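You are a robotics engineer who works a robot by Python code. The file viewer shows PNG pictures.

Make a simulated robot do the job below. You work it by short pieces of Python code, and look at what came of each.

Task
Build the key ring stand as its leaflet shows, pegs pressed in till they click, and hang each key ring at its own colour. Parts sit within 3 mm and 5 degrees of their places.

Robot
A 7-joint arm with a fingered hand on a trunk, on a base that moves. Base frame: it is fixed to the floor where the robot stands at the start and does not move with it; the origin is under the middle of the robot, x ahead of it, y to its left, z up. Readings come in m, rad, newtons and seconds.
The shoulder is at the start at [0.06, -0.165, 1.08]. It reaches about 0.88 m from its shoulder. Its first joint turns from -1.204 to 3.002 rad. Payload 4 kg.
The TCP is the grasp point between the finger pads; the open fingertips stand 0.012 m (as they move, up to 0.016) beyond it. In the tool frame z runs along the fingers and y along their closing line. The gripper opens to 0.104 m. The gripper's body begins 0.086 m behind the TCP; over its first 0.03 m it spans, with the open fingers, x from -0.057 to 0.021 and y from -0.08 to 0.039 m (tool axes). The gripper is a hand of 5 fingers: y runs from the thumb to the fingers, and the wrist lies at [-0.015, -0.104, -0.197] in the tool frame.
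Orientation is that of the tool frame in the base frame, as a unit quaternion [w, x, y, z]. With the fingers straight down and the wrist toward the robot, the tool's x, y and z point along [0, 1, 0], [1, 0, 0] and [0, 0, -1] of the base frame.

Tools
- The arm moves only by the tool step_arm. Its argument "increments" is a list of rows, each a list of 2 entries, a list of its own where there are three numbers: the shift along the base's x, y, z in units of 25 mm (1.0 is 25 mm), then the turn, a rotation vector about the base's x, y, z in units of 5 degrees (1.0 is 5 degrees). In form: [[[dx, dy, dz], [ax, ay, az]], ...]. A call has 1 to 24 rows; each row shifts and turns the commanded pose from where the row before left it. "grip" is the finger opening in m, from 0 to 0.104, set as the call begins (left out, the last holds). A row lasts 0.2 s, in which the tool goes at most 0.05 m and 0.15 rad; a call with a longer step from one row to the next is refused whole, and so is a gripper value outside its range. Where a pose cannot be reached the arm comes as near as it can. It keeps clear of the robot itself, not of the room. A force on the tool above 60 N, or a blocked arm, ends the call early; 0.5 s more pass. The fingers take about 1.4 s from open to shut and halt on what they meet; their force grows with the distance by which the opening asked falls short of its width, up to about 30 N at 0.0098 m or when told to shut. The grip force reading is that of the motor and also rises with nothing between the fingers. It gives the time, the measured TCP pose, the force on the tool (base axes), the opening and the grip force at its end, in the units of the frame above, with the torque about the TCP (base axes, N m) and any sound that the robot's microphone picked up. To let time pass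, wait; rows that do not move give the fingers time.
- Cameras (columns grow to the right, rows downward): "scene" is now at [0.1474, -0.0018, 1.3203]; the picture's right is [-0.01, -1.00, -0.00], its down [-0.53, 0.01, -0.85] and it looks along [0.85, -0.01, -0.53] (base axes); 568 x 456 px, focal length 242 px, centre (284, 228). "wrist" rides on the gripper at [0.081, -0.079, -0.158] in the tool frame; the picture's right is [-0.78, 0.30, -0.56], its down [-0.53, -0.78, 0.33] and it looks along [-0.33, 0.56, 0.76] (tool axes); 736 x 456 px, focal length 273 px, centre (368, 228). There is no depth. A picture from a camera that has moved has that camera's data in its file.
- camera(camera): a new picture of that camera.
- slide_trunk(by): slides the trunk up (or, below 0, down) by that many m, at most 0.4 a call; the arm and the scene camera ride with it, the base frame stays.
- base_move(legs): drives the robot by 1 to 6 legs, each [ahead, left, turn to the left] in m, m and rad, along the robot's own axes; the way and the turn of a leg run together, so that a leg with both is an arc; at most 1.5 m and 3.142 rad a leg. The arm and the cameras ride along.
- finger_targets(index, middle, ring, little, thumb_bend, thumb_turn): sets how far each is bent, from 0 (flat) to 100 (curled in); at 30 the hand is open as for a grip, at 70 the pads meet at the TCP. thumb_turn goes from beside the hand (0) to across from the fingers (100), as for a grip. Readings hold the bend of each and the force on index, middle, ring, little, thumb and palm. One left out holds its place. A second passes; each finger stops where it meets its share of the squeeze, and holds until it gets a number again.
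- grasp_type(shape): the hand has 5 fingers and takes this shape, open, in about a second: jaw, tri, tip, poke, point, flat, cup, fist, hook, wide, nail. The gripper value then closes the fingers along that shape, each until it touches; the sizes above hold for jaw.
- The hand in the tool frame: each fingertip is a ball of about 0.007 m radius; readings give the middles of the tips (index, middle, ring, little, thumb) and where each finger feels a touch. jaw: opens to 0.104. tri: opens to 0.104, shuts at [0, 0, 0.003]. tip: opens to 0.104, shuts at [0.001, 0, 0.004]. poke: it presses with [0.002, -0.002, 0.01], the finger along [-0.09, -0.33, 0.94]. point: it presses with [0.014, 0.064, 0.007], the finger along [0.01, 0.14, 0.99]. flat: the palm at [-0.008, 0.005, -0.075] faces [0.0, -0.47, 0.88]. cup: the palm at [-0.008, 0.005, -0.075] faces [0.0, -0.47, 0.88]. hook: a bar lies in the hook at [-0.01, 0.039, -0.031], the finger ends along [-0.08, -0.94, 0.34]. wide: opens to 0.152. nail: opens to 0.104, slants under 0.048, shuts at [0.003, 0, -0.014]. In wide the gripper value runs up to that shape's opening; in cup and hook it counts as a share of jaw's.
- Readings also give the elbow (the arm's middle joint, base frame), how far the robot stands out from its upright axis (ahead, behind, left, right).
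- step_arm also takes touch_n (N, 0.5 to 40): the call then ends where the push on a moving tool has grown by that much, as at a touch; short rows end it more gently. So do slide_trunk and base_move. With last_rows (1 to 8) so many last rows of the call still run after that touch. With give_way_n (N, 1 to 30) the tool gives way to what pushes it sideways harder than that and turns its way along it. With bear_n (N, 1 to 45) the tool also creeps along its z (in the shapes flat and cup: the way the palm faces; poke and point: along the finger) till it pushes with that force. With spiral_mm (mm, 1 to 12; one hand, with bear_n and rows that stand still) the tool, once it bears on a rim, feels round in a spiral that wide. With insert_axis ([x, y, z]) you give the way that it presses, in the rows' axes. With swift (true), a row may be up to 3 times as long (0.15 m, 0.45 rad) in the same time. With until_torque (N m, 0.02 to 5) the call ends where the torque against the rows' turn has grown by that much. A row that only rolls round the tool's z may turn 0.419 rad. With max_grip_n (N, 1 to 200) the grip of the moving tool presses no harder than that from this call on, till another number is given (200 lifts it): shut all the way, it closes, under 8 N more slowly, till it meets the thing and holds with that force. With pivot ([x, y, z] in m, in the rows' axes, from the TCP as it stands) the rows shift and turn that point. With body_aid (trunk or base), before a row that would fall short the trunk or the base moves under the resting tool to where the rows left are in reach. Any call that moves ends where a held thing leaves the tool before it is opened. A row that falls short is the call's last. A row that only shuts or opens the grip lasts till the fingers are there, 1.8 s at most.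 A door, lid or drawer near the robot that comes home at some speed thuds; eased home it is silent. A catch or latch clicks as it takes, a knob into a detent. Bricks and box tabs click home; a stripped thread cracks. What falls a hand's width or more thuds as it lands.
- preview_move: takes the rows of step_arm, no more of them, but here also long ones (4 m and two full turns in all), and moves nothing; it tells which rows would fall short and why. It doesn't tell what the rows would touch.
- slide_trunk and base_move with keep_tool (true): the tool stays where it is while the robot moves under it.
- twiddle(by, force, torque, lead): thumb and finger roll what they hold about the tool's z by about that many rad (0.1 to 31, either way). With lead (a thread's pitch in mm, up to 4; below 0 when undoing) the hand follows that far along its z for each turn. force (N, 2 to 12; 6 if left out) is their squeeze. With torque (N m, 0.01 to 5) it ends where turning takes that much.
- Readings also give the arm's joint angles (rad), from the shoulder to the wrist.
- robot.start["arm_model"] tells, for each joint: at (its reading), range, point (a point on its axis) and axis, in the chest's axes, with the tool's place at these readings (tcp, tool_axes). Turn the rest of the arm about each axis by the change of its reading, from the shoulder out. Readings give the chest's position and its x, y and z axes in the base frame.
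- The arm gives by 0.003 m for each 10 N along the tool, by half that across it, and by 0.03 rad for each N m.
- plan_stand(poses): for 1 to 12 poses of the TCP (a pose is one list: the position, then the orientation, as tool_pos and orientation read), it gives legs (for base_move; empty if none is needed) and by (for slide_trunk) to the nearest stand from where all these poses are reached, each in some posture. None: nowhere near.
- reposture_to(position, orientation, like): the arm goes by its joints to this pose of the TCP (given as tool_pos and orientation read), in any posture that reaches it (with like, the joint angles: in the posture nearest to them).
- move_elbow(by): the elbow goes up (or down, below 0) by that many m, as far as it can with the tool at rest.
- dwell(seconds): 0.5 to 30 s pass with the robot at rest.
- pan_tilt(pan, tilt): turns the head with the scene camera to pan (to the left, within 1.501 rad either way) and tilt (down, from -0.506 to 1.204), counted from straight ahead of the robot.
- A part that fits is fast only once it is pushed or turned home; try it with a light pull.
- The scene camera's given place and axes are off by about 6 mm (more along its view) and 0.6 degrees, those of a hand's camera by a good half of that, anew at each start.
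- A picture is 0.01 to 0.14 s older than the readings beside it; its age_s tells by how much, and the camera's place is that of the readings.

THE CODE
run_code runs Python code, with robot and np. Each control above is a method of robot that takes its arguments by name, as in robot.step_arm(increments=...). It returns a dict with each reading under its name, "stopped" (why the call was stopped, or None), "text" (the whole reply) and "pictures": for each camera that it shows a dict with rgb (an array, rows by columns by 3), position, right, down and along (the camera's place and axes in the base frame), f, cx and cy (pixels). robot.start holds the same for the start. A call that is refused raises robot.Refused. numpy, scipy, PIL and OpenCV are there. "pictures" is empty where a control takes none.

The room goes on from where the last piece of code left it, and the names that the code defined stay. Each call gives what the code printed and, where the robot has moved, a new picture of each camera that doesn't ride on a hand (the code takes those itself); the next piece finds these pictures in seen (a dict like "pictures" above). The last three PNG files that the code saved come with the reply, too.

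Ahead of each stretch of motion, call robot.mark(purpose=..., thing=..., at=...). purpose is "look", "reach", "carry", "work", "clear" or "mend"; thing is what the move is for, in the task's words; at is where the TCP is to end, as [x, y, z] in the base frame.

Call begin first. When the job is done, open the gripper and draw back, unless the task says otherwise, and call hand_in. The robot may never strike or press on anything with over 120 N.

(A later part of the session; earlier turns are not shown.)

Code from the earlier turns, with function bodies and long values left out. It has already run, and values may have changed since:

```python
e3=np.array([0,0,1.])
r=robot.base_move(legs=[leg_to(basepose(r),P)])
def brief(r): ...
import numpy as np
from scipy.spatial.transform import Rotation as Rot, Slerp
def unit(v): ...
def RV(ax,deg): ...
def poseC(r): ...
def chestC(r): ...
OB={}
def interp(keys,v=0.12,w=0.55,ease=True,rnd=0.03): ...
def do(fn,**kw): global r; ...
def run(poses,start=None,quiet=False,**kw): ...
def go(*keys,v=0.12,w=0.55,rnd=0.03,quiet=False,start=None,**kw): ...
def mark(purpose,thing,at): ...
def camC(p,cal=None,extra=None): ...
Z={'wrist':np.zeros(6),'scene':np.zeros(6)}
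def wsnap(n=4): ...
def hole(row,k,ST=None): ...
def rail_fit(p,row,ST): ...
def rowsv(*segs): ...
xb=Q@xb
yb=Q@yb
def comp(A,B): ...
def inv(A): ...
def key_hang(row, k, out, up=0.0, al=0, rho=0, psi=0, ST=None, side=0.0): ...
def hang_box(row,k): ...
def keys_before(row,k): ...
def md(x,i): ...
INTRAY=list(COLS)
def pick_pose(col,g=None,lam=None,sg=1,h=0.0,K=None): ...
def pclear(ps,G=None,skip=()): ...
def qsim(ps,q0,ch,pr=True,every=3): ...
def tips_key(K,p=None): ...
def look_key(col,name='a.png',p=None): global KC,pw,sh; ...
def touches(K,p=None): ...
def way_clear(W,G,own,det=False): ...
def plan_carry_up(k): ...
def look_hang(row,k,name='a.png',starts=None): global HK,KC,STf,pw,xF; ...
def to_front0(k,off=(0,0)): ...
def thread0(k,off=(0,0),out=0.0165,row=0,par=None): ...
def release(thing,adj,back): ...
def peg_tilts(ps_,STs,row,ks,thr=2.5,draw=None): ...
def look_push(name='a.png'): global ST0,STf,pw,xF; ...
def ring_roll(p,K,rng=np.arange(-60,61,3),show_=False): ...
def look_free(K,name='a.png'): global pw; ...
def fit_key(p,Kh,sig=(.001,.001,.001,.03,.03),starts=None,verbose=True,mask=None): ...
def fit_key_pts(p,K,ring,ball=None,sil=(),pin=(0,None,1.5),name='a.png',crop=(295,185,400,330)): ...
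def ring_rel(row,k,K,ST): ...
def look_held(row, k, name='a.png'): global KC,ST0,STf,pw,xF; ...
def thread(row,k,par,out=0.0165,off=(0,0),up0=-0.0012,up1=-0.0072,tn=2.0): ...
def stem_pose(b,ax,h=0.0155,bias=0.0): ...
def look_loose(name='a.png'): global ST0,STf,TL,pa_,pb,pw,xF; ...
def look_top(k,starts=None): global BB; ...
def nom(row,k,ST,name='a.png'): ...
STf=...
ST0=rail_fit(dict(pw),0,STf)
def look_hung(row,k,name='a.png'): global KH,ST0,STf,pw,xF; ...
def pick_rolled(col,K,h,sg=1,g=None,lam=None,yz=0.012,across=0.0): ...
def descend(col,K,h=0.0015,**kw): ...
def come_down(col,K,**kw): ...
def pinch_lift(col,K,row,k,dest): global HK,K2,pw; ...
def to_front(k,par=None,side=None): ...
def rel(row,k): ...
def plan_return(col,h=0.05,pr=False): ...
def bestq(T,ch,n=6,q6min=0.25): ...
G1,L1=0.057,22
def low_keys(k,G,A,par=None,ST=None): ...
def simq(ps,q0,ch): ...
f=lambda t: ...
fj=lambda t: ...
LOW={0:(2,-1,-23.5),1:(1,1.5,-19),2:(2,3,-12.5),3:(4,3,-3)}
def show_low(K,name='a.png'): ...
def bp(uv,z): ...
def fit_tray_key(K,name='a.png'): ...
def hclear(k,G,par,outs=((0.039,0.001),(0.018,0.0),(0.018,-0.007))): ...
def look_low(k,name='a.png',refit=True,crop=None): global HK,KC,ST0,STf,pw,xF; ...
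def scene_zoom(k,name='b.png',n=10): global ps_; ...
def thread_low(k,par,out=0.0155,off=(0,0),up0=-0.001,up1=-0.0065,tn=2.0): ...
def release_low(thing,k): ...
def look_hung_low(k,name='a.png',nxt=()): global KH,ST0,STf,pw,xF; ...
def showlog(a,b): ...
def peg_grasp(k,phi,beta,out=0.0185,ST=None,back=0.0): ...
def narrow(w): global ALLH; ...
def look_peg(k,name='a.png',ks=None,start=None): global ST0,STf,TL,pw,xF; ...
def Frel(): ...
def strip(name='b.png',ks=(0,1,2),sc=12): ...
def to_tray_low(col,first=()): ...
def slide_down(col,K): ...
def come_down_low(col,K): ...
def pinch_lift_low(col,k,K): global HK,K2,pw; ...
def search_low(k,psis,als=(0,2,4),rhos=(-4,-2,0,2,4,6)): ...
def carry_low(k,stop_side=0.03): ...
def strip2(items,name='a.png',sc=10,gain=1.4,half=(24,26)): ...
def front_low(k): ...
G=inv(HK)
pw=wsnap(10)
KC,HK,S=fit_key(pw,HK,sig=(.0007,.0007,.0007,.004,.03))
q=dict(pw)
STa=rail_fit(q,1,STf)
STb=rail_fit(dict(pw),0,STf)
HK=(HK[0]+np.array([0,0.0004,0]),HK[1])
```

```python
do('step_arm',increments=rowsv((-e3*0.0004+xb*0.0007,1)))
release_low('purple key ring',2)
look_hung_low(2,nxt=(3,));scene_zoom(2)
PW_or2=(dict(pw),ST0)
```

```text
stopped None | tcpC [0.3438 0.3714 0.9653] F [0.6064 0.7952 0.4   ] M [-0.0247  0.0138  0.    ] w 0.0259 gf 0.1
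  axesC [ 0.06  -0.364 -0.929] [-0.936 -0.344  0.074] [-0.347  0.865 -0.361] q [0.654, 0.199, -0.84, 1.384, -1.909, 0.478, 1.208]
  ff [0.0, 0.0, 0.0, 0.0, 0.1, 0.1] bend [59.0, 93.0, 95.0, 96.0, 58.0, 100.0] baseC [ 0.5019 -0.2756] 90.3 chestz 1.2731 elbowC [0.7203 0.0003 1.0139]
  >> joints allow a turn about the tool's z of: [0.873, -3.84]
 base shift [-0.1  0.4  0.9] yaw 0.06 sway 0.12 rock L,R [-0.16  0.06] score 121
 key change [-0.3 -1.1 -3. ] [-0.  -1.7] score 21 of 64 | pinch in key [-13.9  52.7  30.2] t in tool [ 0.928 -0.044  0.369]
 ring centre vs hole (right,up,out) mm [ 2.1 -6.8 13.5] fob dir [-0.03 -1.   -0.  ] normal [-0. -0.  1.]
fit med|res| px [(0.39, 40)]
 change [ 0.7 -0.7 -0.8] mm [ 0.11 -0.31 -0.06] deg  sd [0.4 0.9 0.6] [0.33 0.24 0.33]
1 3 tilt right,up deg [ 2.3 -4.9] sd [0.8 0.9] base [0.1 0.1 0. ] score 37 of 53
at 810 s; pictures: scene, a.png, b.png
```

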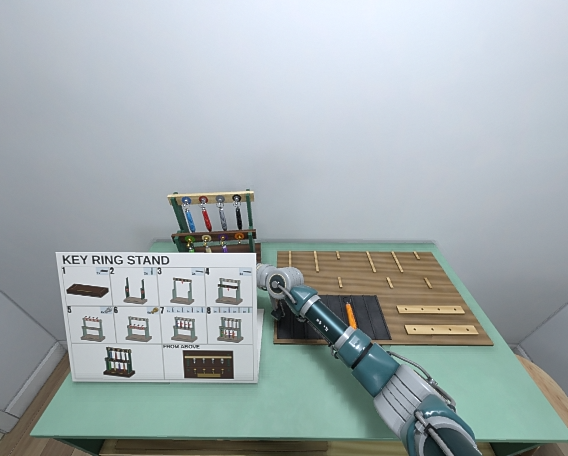

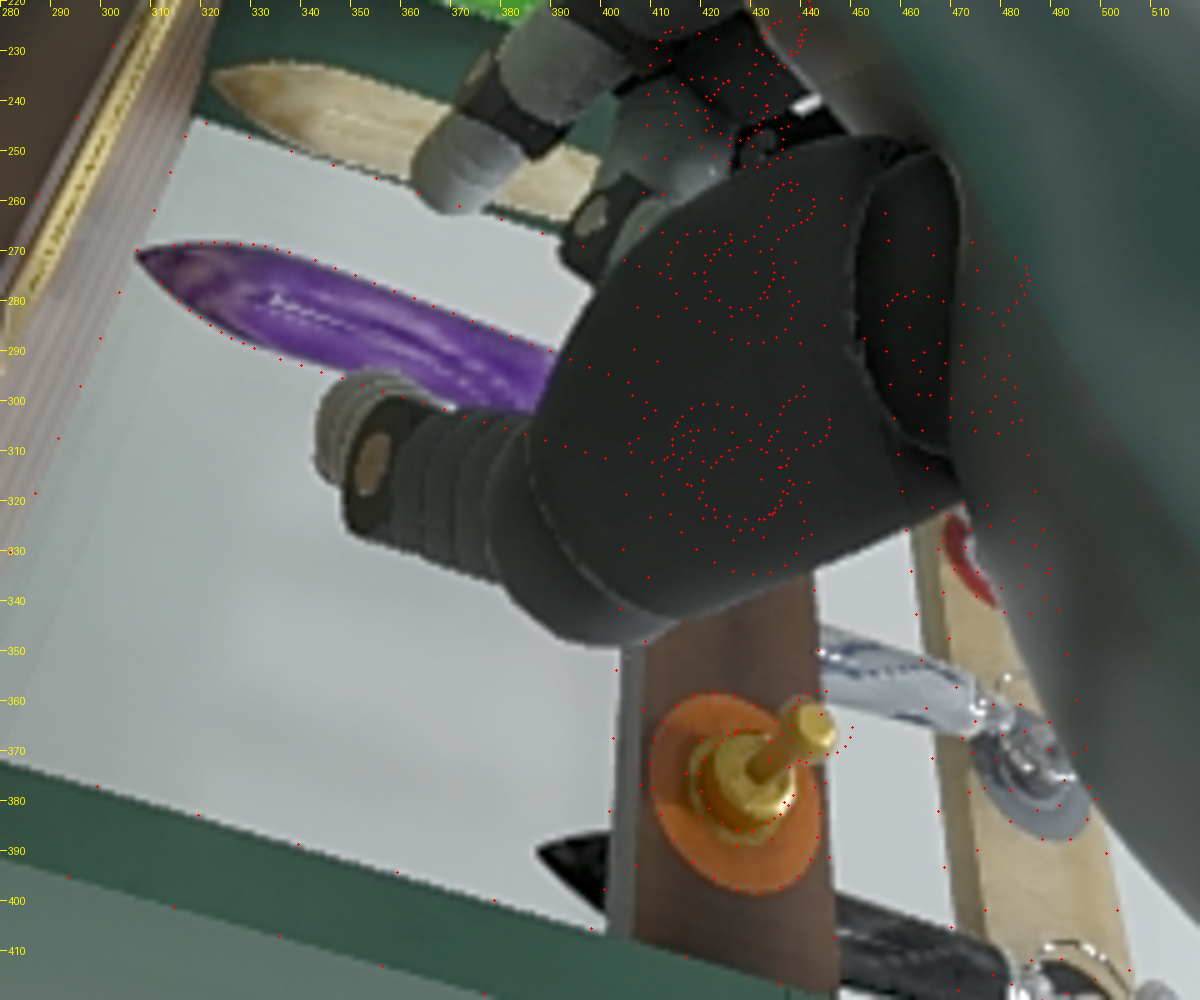

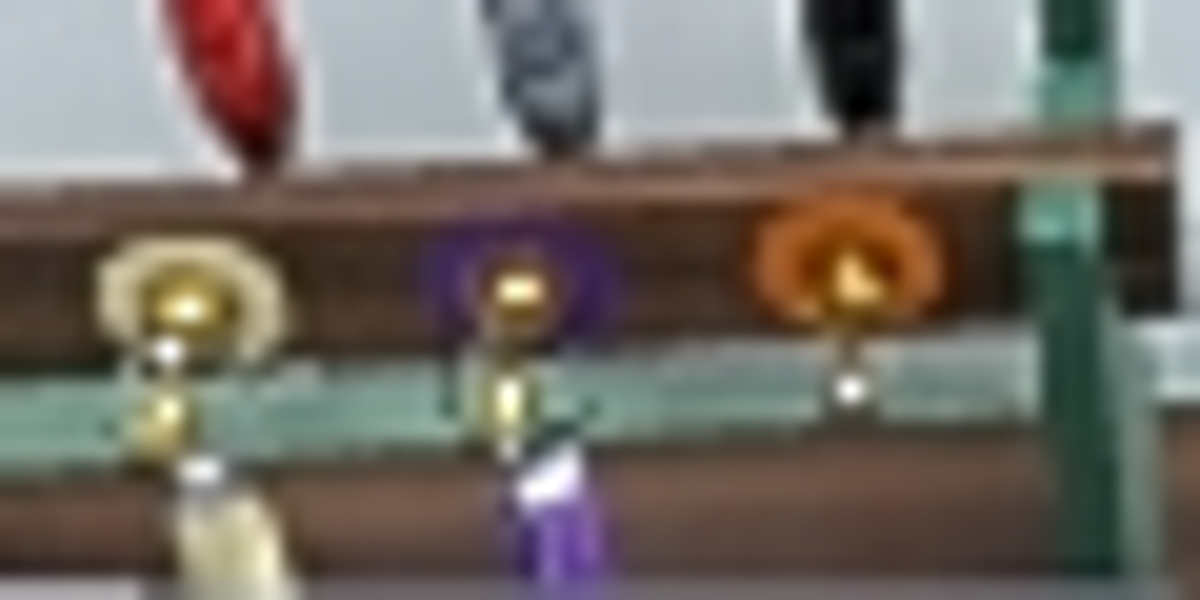

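```python
B=poseC(r);OB['key12']=(OB['key12'][0]+yb*0.002,)+OB['key12'][1:]
ps=to_tray_low('orange',first=[(B[0]+xb*0.035-yb*0.006+e3*0.008,B[1])])
if min(pclear(ps))[0]>0.006:
    mark('reach','orange key ring',pick_pose('orange',G1,L1,-1)[0]);run(ps,grip=0.0205,max_grip_n=3.5);K=look_key('orange')
```

```text
check: n 18 arm (0.04, 'leaflet', 0) hand (0.011, 'rings', 0) ikerr 0.0 jmargin 0.35 q end [ 0.95  0.73 -0.93  1.18 -1.28  1.66  2.08] elbow [0.881 0.008 1.129]
18 [(0.011, 'rings', 12, 0), (0.018, 'rings', 12, 1), (0.027, 'PR0', 47, 2), (0.027, 'rings', 47, 17)]
   q end [ 0.89  0.69 -0.79  1.18 -1.37  1.72  2.1 ] elbow [0.87 0.01 1.11] ikerr 0.0002 min clr 0.039 min q6 0.49 margin 0.28 min elbow z 1.02
stopped None | tcpC [0.6856 0.2306 0.9492] F [ 0.5609 -0.8805  0.    ] M [ 0.0316 -0.0015  0.02  ] w 0.0207 gf 0.1
  axesC [-0.016 -0.919  0.394] [-0.998  0.036  0.042] [-0.053 -0.393 -0.918] q [0.885, 0.695, -0.792, 1.204, -1.367, 1.709, 2.112]
  ff [0.0, 0.1, 0.2, 0.1, 0.0, 0.0] bend [62.0, 93.0, 95.0, 96.0, 63.0, 100.0] baseC [ 0.5019 -0.2756] 90.3 chestz 1.2724 elbowC [0.8726 0.0074 1.1117]
  >> joints allow a turn about the tool's z of: [0.698, -0.873]
 tray shift [-0.2 -0.9  0.6] sd [0.7 0.4 1.7] score 22 of 64 | own [ 0. -0.] -0.1 score 22 of 64
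 tips in key frame (across, along, above) mm [[21.8, 57.0, 44.7], [-13.7, 56.7, 43.7]]
at 814 s; pictures: scene, a.png
```

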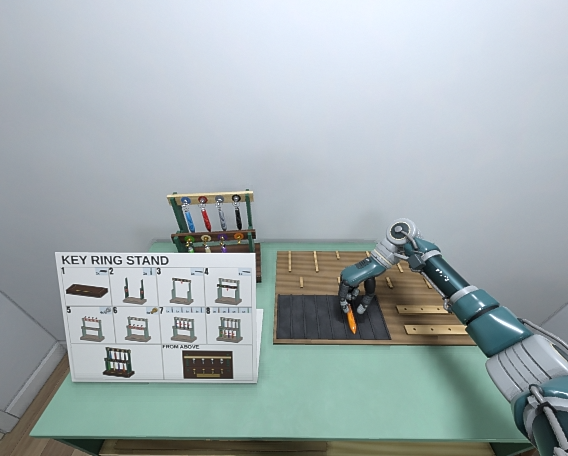

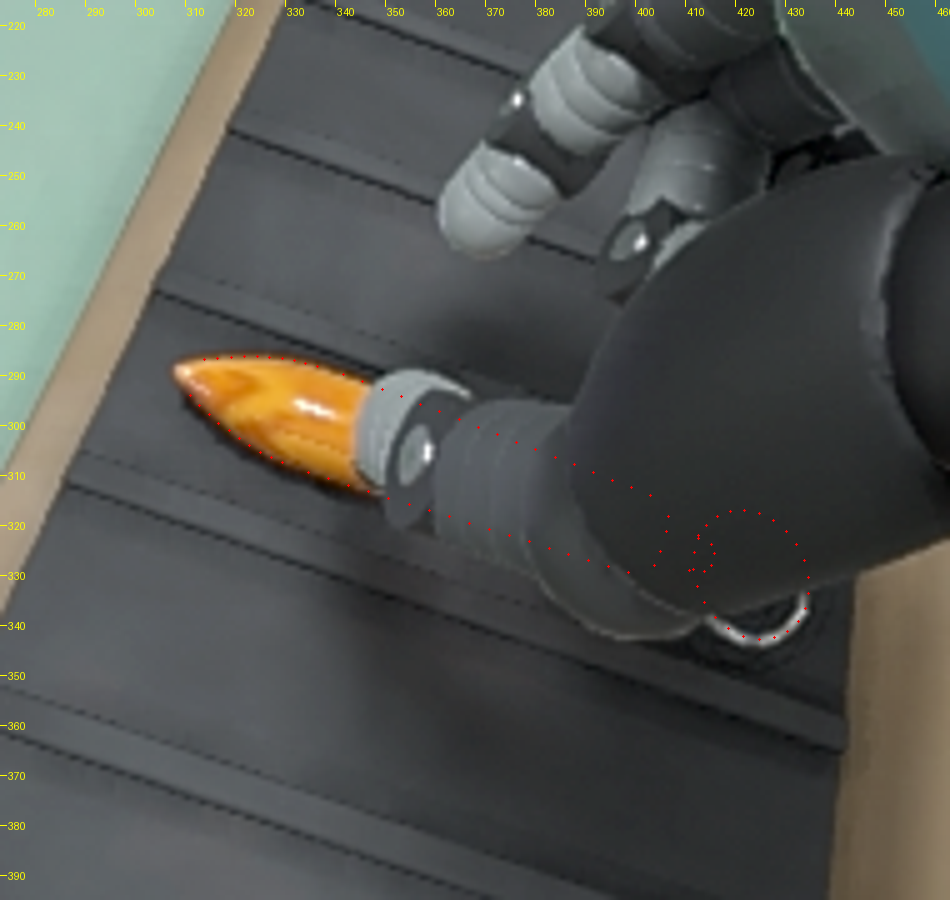

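```python
K=come_down_low('orange',K)
K=(np.r_[K[0][:2],0.8990],K[1])
Tt=pw['tips'][[0,4]]@pw['tool'][1].T+pw['tool'][0];ac=((Tt-K[0])@K[1])[:,0]
if abs(ac.mean()-0.0015)<0.0025:
    slide_down('orange',K);pw=wsnap(4);tips_key(K);touches(K);K2=fit_tray_key(K)
```

```text
tray shift [-0. -0. -0.] sd [0.7 0.4 1.6] score 28 of 64 | own [ 0.1 -0. ] -0.2 score 28 of 64
 tips in key frame (across, along, above) mm [[17.5, 55.1, 16.5], [-18.1, 55.0, 16.5]]
 look diff [ 0.4  0.9 -0.7]
 tips in key frame (across, along, above) mm [[17.5, 54.8, 16.3], [-18.1, 54.7, 16.3]]
stopped stopped in row 5: the force on the tool changed by as much as was asked; the commanded pose now lies on the row's line, as far along as the tool got | tcpC [0.6794 0.2313 0.9036] F [0.6191 0.383  0.2   ] M [ 0.0234  0.0274 -0.03  ] w 0.0206 gf 0.0
  axesC [-0.034 -0.916  0.399] [-0.999  0.041  0.011] [-0.027 -0.398 -0.917] q [0.852, 0.658, -0.833, 1.145, -1.417, 1.651, 2.061]
  ff [0.0, 0.1, 0.1, 0.0, 0.1, 0.0] bend [62.0, 93.0, 95.0, 96.0, 63.0, 100.0] baseC [ 0.5019 -0.2756] 90.3 chestz 1.2724 elbowC [0.8608 0.0035 1.0991]
  >> joints allow a turn about the tool's z of: [0.698, -0.698] | stopped in row 5: the force on the tool changed by as much as was asked; the commanded pose now lies on the row's line, as far along as the tool got
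 tips in key frame (across, along, above) mm [[28.5, 56.8, 1.2], [-7.1, 56.8, 1.2]]
 own [-7.5 -0.4] -5.0 score 29
 tips in key frame (across, along, above) mm [[19.9, 58.2, 1.2], [-15.5, 55.1, 1.2]]
at 817 s; pictures: scene, a.png
```

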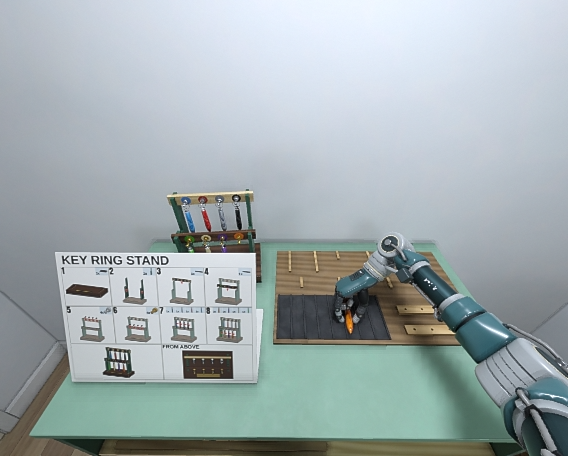

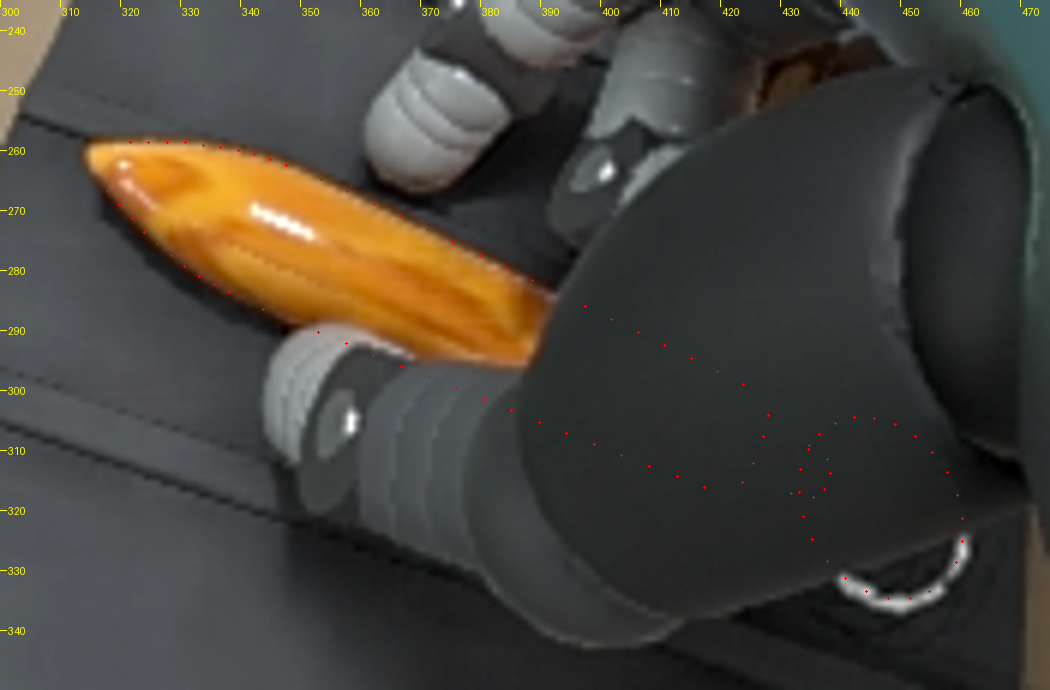

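```python
ok=pinch_lift_low('orange',3,K2)
if ok:
    INTRAY.remove('orange');keys_before(1,3);G=inv(HK);OB['key12']=(OB['key12'][0]+yb*0.002,)+OB['key12'][1:]
    OB.pop('rings',None)
    search_low(3,(0,-3,-6,-9),als=(2,4,6))
```

```text
closed None 0.0095 [3.9, 0.0, 0.0, 0.0, 4.5, 0.0] [[0.0013, 0.0072, 0.003], None, None, None, [0.0005, -0.0078, 0.0044]]
 own [-3.2 -0.8] 5.4 score 26
 tips in key frame (across, along, above) mm [[12.6, 55.0, 1.8], [-13.7, 55.0, 2.0]]
   index touch in key frame [ 7.7 55.5  2.5] F 3.9
   thumb touch in key frame [-7.3 56.   0.7] F 4.5
stopped None | tcpC [0.6803 0.2281 0.9231] F [-0.5065  0.6881 -0.4   ] M [ 0.0054 -0.0192  0.03  ] w 0.0096 gf 3.2
  axesC [-0.033 -0.917  0.398] [-0.999  0.042  0.013] [-0.028 -0.397 -0.917] q [0.867, 0.677, -0.824, 1.189, -1.4, 1.672, 2.103]
  ff [4.2, 0.1, 0.1, 0.0, 4.1, 0.1] bend [64.0, 97.0, 99.0, 100.0, 66.0, 100.0] baseC [ 0.5018 -0.2756] 90.3 chestz 1.2724 elbowC [0.8687 0.0038 1.1046]
  >> touch: [[0.0009, 0.007, 0.0038], -, -, -, [0.0001, -0.008, 0.0035]] | joints allow a turn about the tool's z of: [0.698, -0.873]
 key change [0.3 0.  0.2] [0.1 1.1] score 26 of 64 | pinch in key [-1.4 55.4  1.1] t in tool [ 0.926 -0.068  0.371]
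 tips in key frame (across, along, above) mm [[13.0, 54.7, 0.5], [-14.0, 55.2, 1.8]]
   index touch in key frame [ 7.2 55.3  1.4] F 4.2
   thumb touch in key frame [-7.8 55.4  1.2] F 4.1
0 [((0.006, 'key12', 25, 1), 2, 4), ((0.005, 'PR0', 34, 2), 2, 2), ((0.005, 'leaflet', 1, 0), 4, 4)]
-3 [((0.007, 'key12', 25, 2), 2, 4), ((0.007, 'PR0', 34, 2), 4, 4), ((0.007, 'PR0', 34, 2), 6, 4)]
-6 [((0.007, 'PR0', 34, 1), 2, 4), ((0.008, 'key12', 24, 1), 6, 6), ((0.007, 'PR0', 34, 2), 4, 4)]
-9 [((0.008, 'PR0', 35, 2), 6, 6), ((0.007, 'PR0', 35, 2), 2, 6), ((0.007, 'PR0', 35, 2), 4, 6)]
at 820 s; pictures: scene, b.png, a.png
```

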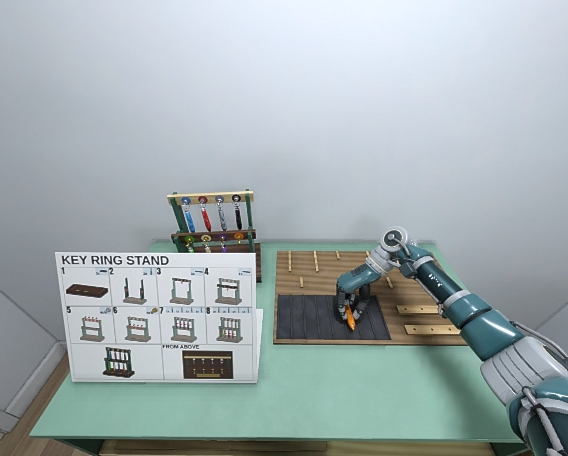

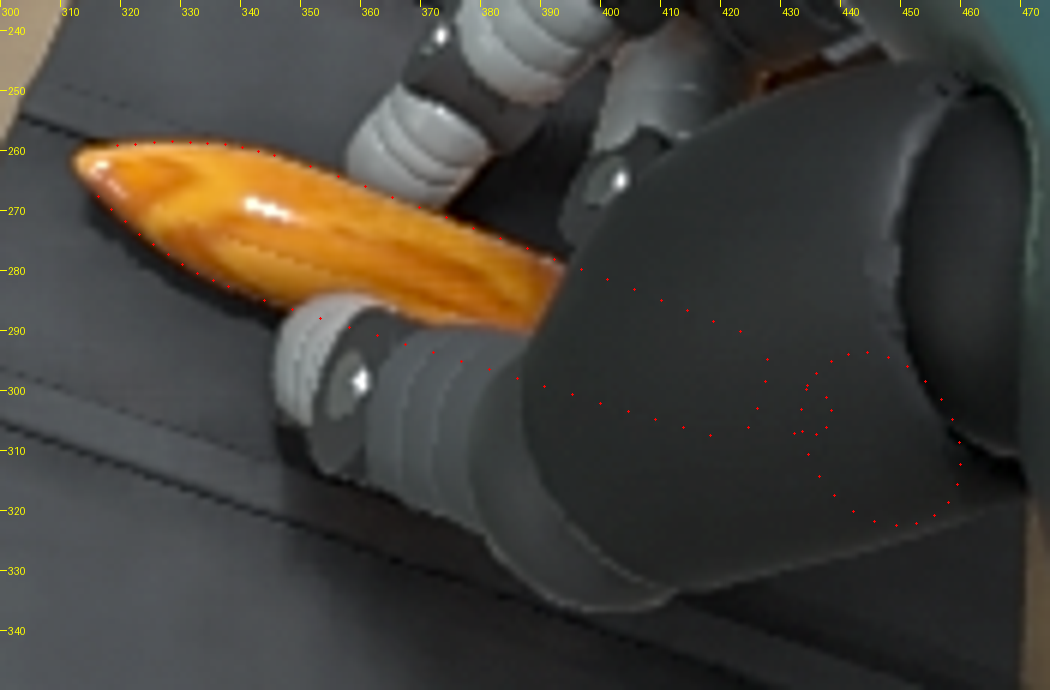

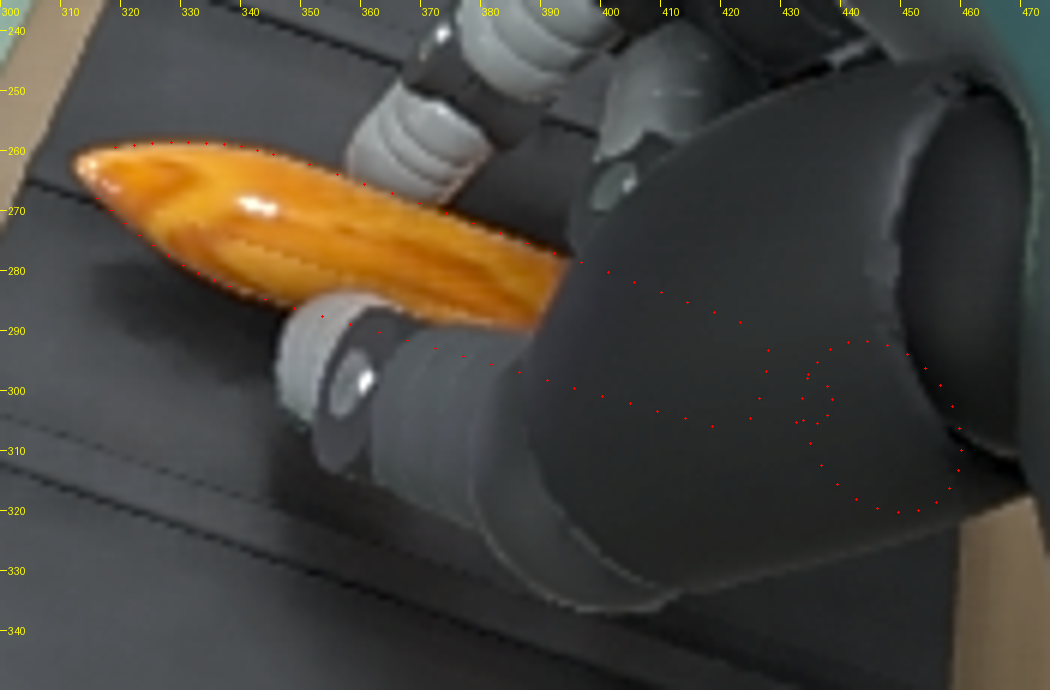

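```python
pc=HK[0]+HK[1][:,1]*0.0554;b_=HK[1][:,0]
for a in (2.3,-2.3):
    R_=RV(b_,a);H=(pc+R_@(HK[0]-pc),R_@HK[1])
    if (H[0]-HK[0])@HK[1][:,2]<0: Hn=H
HK=Hn;G=inv(HK);print(HK[1][:,1])
LOW[3]=(3,4,-4)
ps,c=carry_low(3,0.008)
Th=comp(key_hang(1,3,0.040,0,*LOW[3]),G);simq(ps+[Th],r['joint angles'],chestC(r));print(pclear([Th],G))
if c>0.006:
    run(ps);look_low(3,refit=False);scene_zoom(3)
```

```text
[ 0.9404 -0.0678  0.3332]
check: n 18 arm (0.037, 'leaflet', 17) hand (0.022, 'leaflet', 17) ikerr 0.0 jmargin 0.35 q end [ 0.64  0.3  -0.9   1.52 -2.34  0.37  1.79] elbow [ 0.754 -0.007  1.015]
18 [(0.014, 'fob-bp3', -1, 15), (0.015, 'fob-bp3', -1, 14), (0.025, 'fob-bp3', -1, 13), (0.035, 'fob-tray', -1, 0)]
   q end [ 0.61  0.27 -0.85  1.52 -2.31  0.4   1.72] elbow [ 0.75 -0.01  1.01] ikerr 0.0001 min clr 0.037 min q6 0.40 margin 0.33 min elbow z 1.01
   q end [ 0.62  0.25 -0.86  1.48 -2.31  0.39  1.71] elbow [ 0.74 -0.01  1.01] ikerr 0.0001 min clr 0.031 min q6 0.39 margin 0.33 min elbow z 1.01
[(0.012, 'fob-bp3', -1, 0)]
stopped None | tcpC [0.3778 0.369  0.9753] F [-0.3722 -0.521   0.1   ] M [ 0.0082 -0.0289  0.03  ] w 0.0103 gf 3.0
  axesC [-0.056 -0.4   -0.915] [-0.976 -0.169  0.134] [-0.208  0.901 -0.381] q [0.6, 0.265, -0.833, 1.529, -2.328, 0.419, 1.717]
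  ff [3.9, 0.0, 0.0, 0.0, 3.9, 0.0] bend [64.0, 97.0, 99.0, 100.0, 66.0, 100.0] baseC [ 0.5018 -0.2756] 90.3 chestz 1.2728 elbowC [ 0.7413 -0.0165  1.0056]
  >> touch: [[0.0007, 0.0078, 0.0052], -, -, -, [0.0012, -0.0072, 0.0044]] | joints allow a turn about the tool's z of: [1.571, -4.014]
 base shift [-0.4  0.7  0.9] yaw 0.14 sway 0.15 rock L,R [-0.35 -0.44] score 116
 ring centre vs hole (right,up,out) mm [ 5.7  5.7 44.1] fob dir [-0.065 -0.996  0.065] normal [0.07 0.06 1.  ]
at 824 s; pictures: scene, a.png, b.png
```

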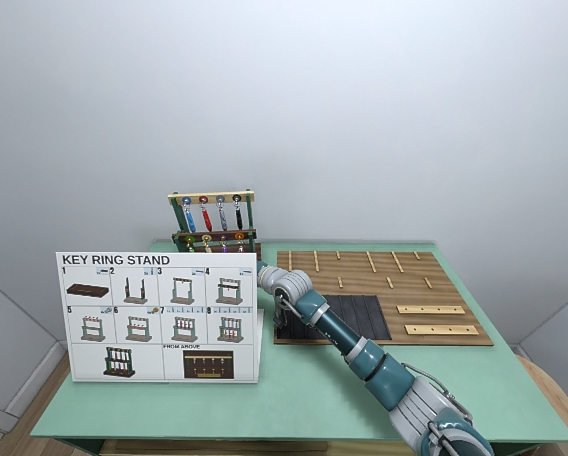

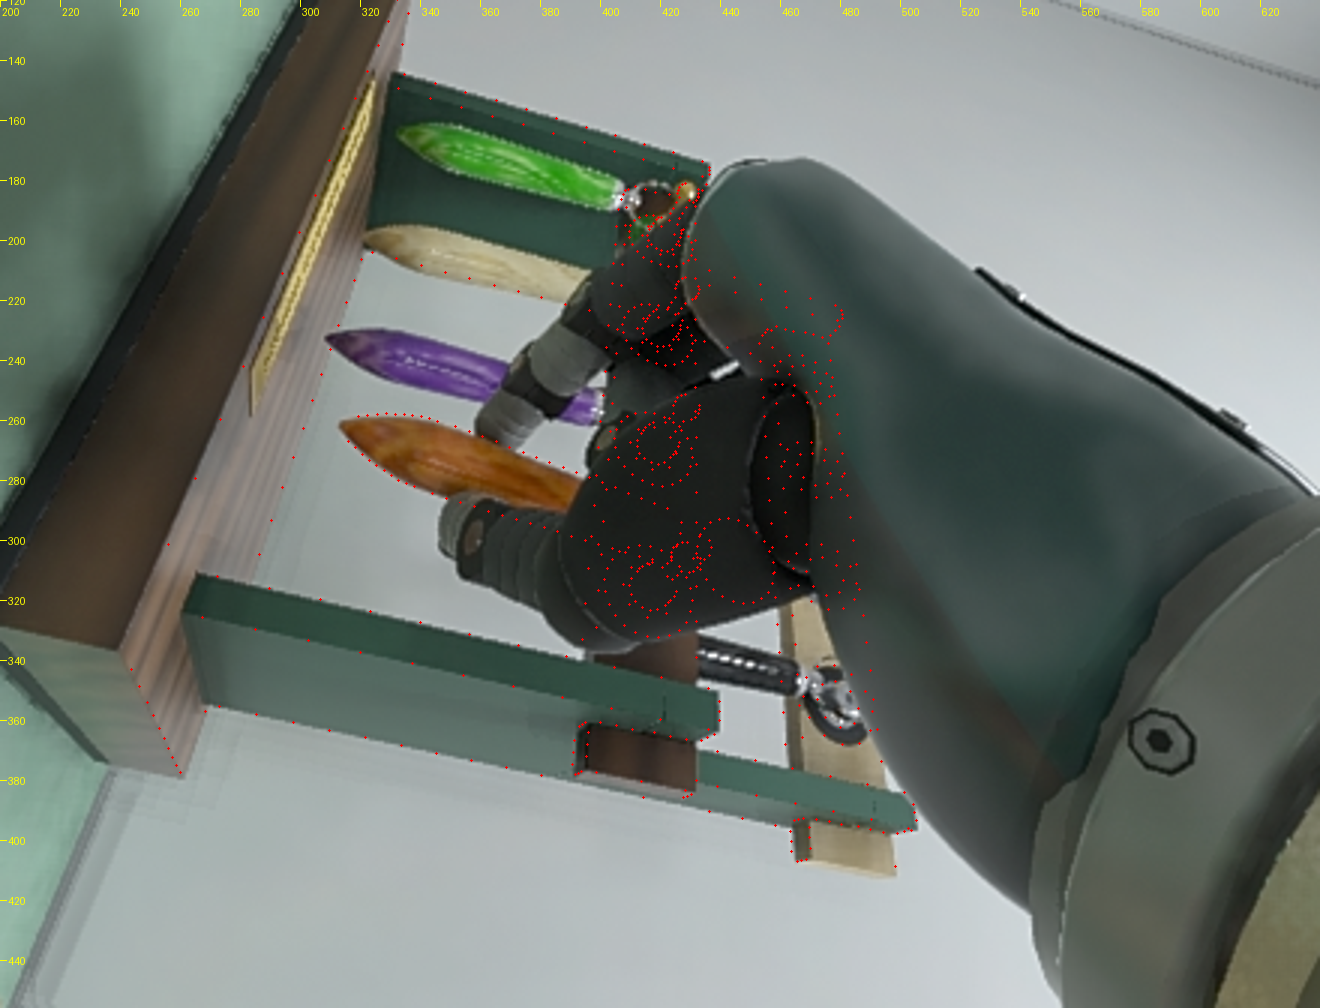

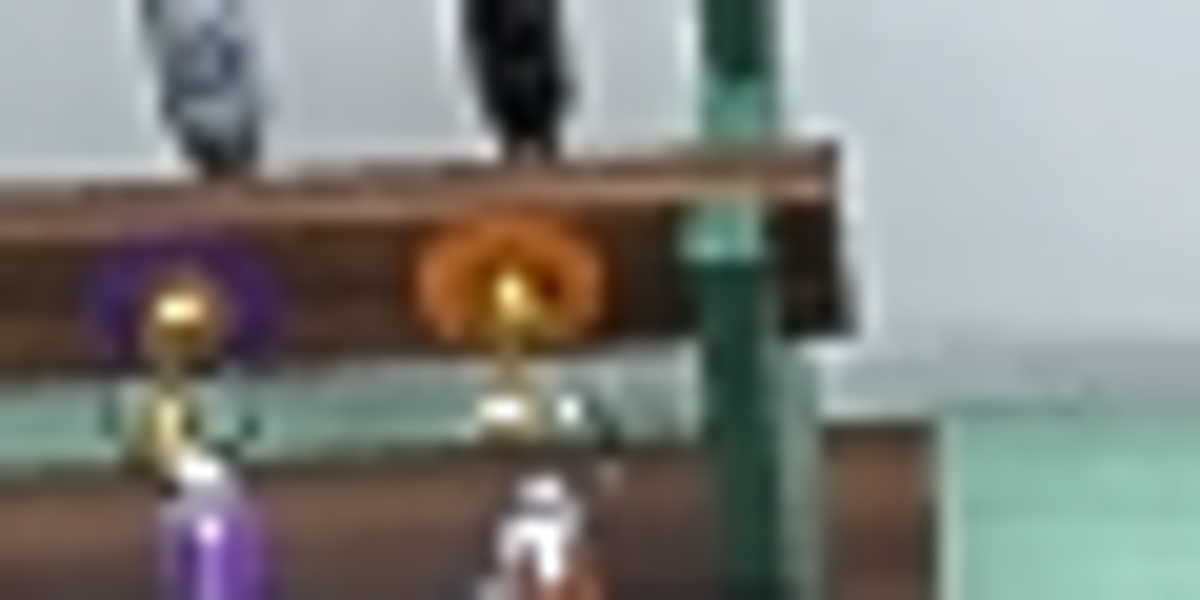

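```python
k=3;o=xb*0.0008;par=(3,3.5,-4)
Ts=[comp((K_[0]+o,K_[1]),G) for K_ in (key_hang(1,k,0.039,-0.001,*par,ST0),key_hang(1,k,0.033,-0.0015,*par,ST0),key_hang(1,k,0.019,-0.0015,1.5,*par[1:],ST0),key_hang(1,k,0.0168,-0.0074,1,*par[1:],ST0))]
print(sorted(pclear(Ts,G))[:3])
go(*Ts,start=pw['tool'],v=0.025,w=0.2,rnd=0.002,quiet=True,touch_n=2.2);brief(r)
look_low(k,refit=False,crop=(290,200,520,420));scene_zoom(k)
```

```text
[(0.006, 'PR0', 34, 3), (0.007, 'PR0', 34, 2), (0.011, 'fob-bp3', -1, 1)]
stopped None | tcpC [0.371  0.3984 0.9619] F [-0.8388 -0.3413  0.    ] M [-0.0234 -0.0274 -0.01  ] w 0.0088 gf 3.5
  axesC [-0.057 -0.359 -0.931] [-0.977 -0.174  0.126] [-0.207  0.917 -0.341] q [0.696, 0.253, -0.939, 1.368, -2.194, 0.276, 1.62]
  ff [3.7, 0.1, 0.0, 0.0, 3.9, 0.0] bend [64.0, 97.0, 99.0, 100.0, 67.0, 100.0] baseC [ 0.5019 -0.2756] 90.3 chestz 1.2728 elbowC [0.738  0.0063 1.0257]
  >> touch: [[0.0007, 0.0079, 0.005], -, -, -, [0.0016, -0.0081, 0.0045]] | joints allow a turn about the tool's z of: [2.094, -4.014]
 base shift [-0.3 -0.   0.6] yaw 0.15 sway 0.28 rock L,R [-0.08 -0.37] score 112
 ring centre vs hole (right,up,out) mm [-0.1 -6.4 16. ] fob dir [-0.058 -0.998  0.019] normal [0.07 0.01 1.  ]
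at 826 s; pictures: scene, a.png, b.png
```

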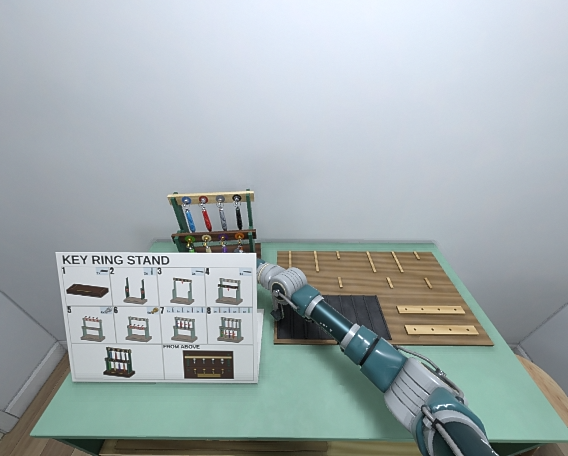

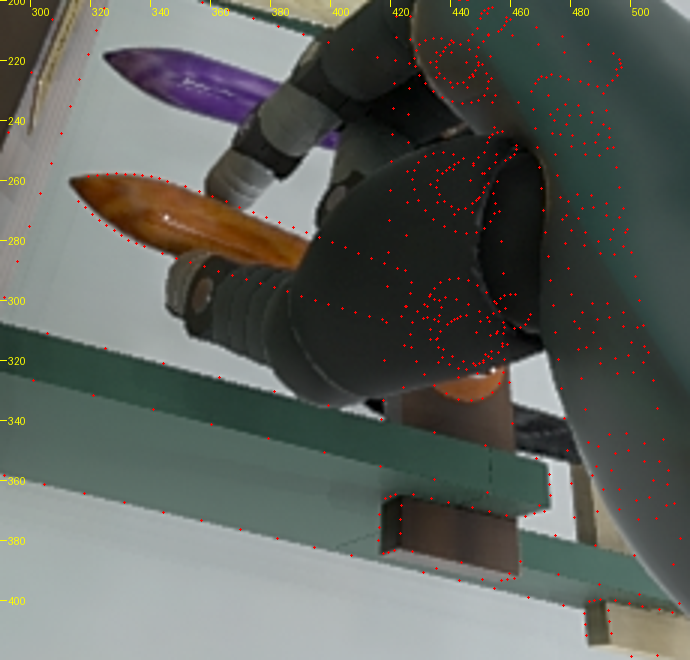

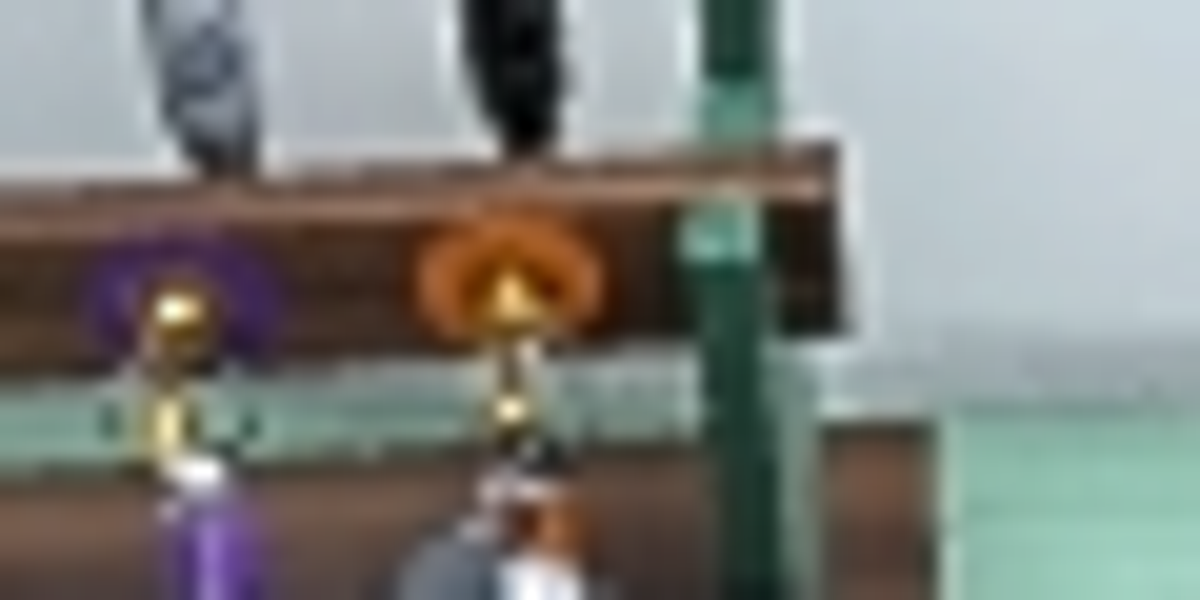

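```python
do('step_arm',increments=rowsv((-e3*0.0015,1)))
B=poseC(r);nk=unit(KC[1][:,2]*[1,1,0]);mark('clear','orange key ring',B[0]+nk*0.03)
do('step_arm',increments=rowsv((np.zeros(3),2),(nk*0.002,1),(nk*0.007,1),(nk*0.012+e3*0.002,1),(nk*0.009+e3*0.003,1)),grip=0.024);brief(r)
hang_box(1,3);look_hung_low(3);scene_zoom(3)
```

```text
stopped None | tcpC [0.3768 0.3681 0.9665] F [ 0.3431 -0.1108  0.5   ] M [ 0.0027 -0.0096 -0.01  ] w 0.0216 gf 0.0
  axesC [-0.057 -0.359 -0.931] [-0.977 -0.174  0.126] [-0.207  0.917 -0.341] q [0.583, 0.262, -0.845, 1.506, -2.327, 0.36, 1.665]
  ff [0.0, 0.0, 0.0, 0.1, 0.1, 0.0] bend [59.0, 93.0, 95.0, 96.0, 62.0, 100.0] baseC [ 0.5018 -0.2756] 90.3 chestz 1.2728 elbowC [ 0.7394 -0.0217  1.0006]
  >> joints allow a turn about the tool's z of: [1.745, -4.014]
 base shift [-0.7  0.9 -0.1] yaw -0.03 sway 0.15 rock L,R [0.02 0.01] score 121
 key change [ 0.4 -0.8  2.1] [ 0.  -1.8] score 18 of 64 | pinch in key [-0.7 51.4 30.3] t in tool [ 0.933 -0.095  0.346]
 ring centre vs hole (right,up,out) mm [ 1.5 -7.1 18.5] fob dir [-0.031 -1.     0.   ] normal [0. 0. 1.]
at 829 s; pictures: scene, a.png, b.png
```

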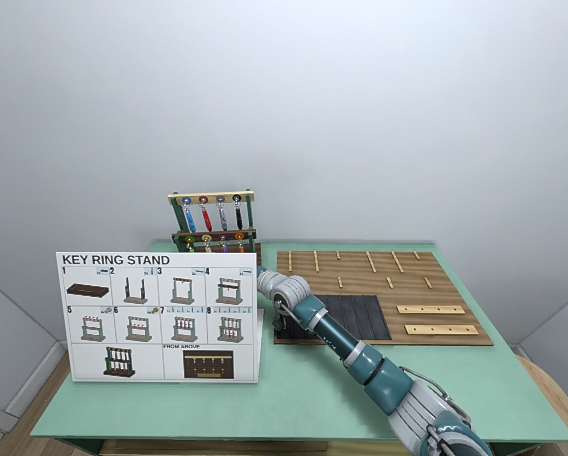

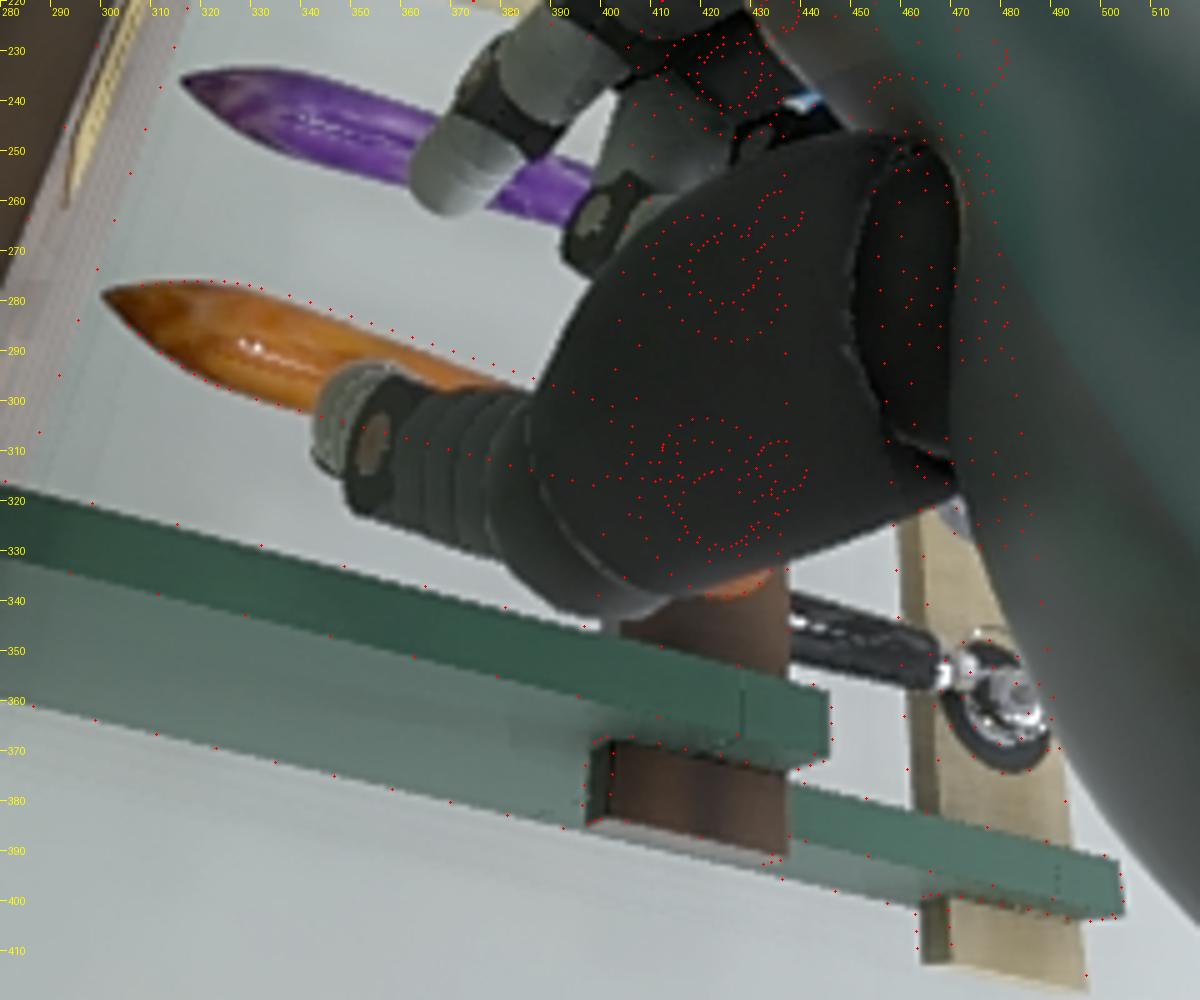

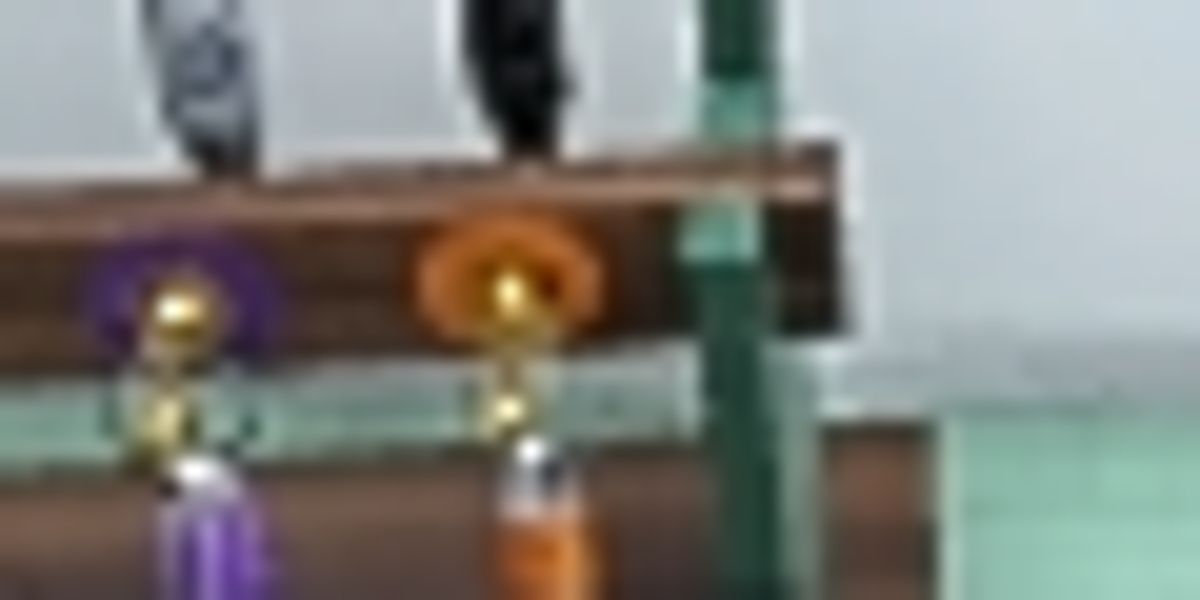

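```python
from scipy.ndimage import distance_transform_edt
B=poseC(r);Cm=comp(inv(pw['tool']),camC(pw,Z));dm=distance_transform_edt(pw['mask']==0)
pts=np.array([hole(rw,j)[0]+hole(rw,j)[1]*o for rw in (0,1) for j in range(4) for o in (0,0.027)])
rng=np.random.default_rng(0);res=[];q0=np.array(r['joint angles']);ch=chestC(r)
for i in range(6000):
    R_=RV(e3,rng.uniform(-25,30))@RV(xb,rng.uniform(-20,15))@RV(yb,rng.uniform(-25,15))@B[1]
    cpos=np.array([rng.uniform(0.46,0.54),rng.uniform(0.22,0.34),rng.uniform(1.06,1.10)])
    T=(cpos-R_@Cm[0],R_);Rc=R_@Cm[1];P=(pts-cpos)@Rc
    if P[:,2].min()<0.05: continue
    uv=P[:,:2]/P[:,2:]*pw['f']+[pw['cx'],pw['cy']]
    if uv[:,0].min()<30 or uv[:,0].max()>706 or uv[:,1].min()<25 or uv[:,1].max()>430: continue
    if dm[uv[:,1].astype(int),uv[:,0].astype(int)].min()<14: continue
    c=pclear([T])[0]
    if c[0]<0.018: continue
    res.append((np.linalg.norm(P,axis=1).mean()+0.03*Rot.from_matrix(R_@B[1].T).magnitude(),T,cpos,c,uv))
res.sort(key=lambda a:a[0]);print(len(res))
for sc,T,cpos,c,uv in res[:8]:
    ps=interp([B,T],0.12,0.5);Q=qsim(ps,q0,ch,pr=False)
    print(round(sc,3),T[0].round(3),cpos.round(3),np.degrees(Rot.from_matrix(T[1]@B[1].T).as_rotvec()).round(0),c,min(pclear(ps)),'q',Q[-1,:7].round(2),'minq6',Q[:,5].min().round(2),'e',Q[:,7].max().round(4),uv.min(0).round(),uv.max(0).round())
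```

```text
219
0.223 [0.319 0.436 1.171] [0.472 0.337 1.099] [ 8. 10. 24.] (0.026, 'toprail', 47, 0) (-0.008, 'key13', 47, 3) q [ 1.06  0.13 -0.79  1.09 -1.13  0.71  0.7 ] minq6 0.25 e 0.0001 [ 51. 108.] [309. 374.]
0.23 [0.336 0.435 1.165] [0.462 0.301 1.098] [ 4. 12. 12.] (0.021, 'sp3', 35, 0) (-0.006, 'key13', 34, 3) q [ 1.01  0.21 -0.87  1.3  -1.44  0.43  1.15] minq6 0.31 e 0.0001 [83. 97.] [316. 349.]
0.231 [0.329 0.428 1.155] [0.466 0.304 1.091] [12.  1. 13.] (0.021, 'sp3', 35, 0) (-0.007, 'key13', 34, 3) q [ 1.06  0.25 -0.99  1.34 -1.61  0.39  1.17] minq6 0.34 e 0.0001 [136.  97.] [342. 353.]
0.234 [0.326 0.416 1.17 ] [0.472 0.317 1.085] [ 6. 17. 25.] (0.028, 'sp2', 47, 0) (-0.004, 'bp3', 34, 4) q [ 0.97  0.15 -0.73  1.17 -1.05  0.71  0.68] minq6 0.21 e 0.0002 [ 56. 143.] [301. 398.]
0.235 [0.319 0.406 1.176] [0.47  0.311 1.094] [12.  9. 24.] (0.039, 'sp2', 47, 0) (-0.002, 'key13', 47, 3) q [ 1.    0.19 -0.83  1.27 -1.16  0.61  0.71] minq6 0.22 e 0.0001 [ 35. 130.] [292. 403.]
0.237 [0.341 0.423 1.162] [0.476 0.311 1.076] [13. 11. 17.] (0.022, 'sp3', 34, 0) (-0.005, 'bp3', 34, 4) q [ 0.95  0.22 -0.82  1.3  -1.19  0.49  0.72] minq6 0.17 e 0.0001 [120. 100.] [314. 351.]
0.237 [0.324 0.405 1.169] [0.466 0.303 1.083] [ 8. 16. 23.] (0.032, 'sp2', 47, 0) (-0.004, 'bp3', 34, 4) q [ 0.94  0.18 -0.77  1.26 -1.11  0.61  0.73] minq6 0.19 e 0.0002 [ 58. 148.] [293. 407.]
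0.238 [0.327 0.418 1.163] [0.48  0.318 1.093] [12.  4. 22.] (0.027, 'sp2', 47, 0) (-0.005, 'bp3', 34, 4) q [ 1.03  0.22 -0.88  1.26 -1.24  0.59  0.77] minq6 0.26 e 0.0001 [108. 120.] [319. 372.]
at 829 s; pictures: none, as the robot has not moved
```

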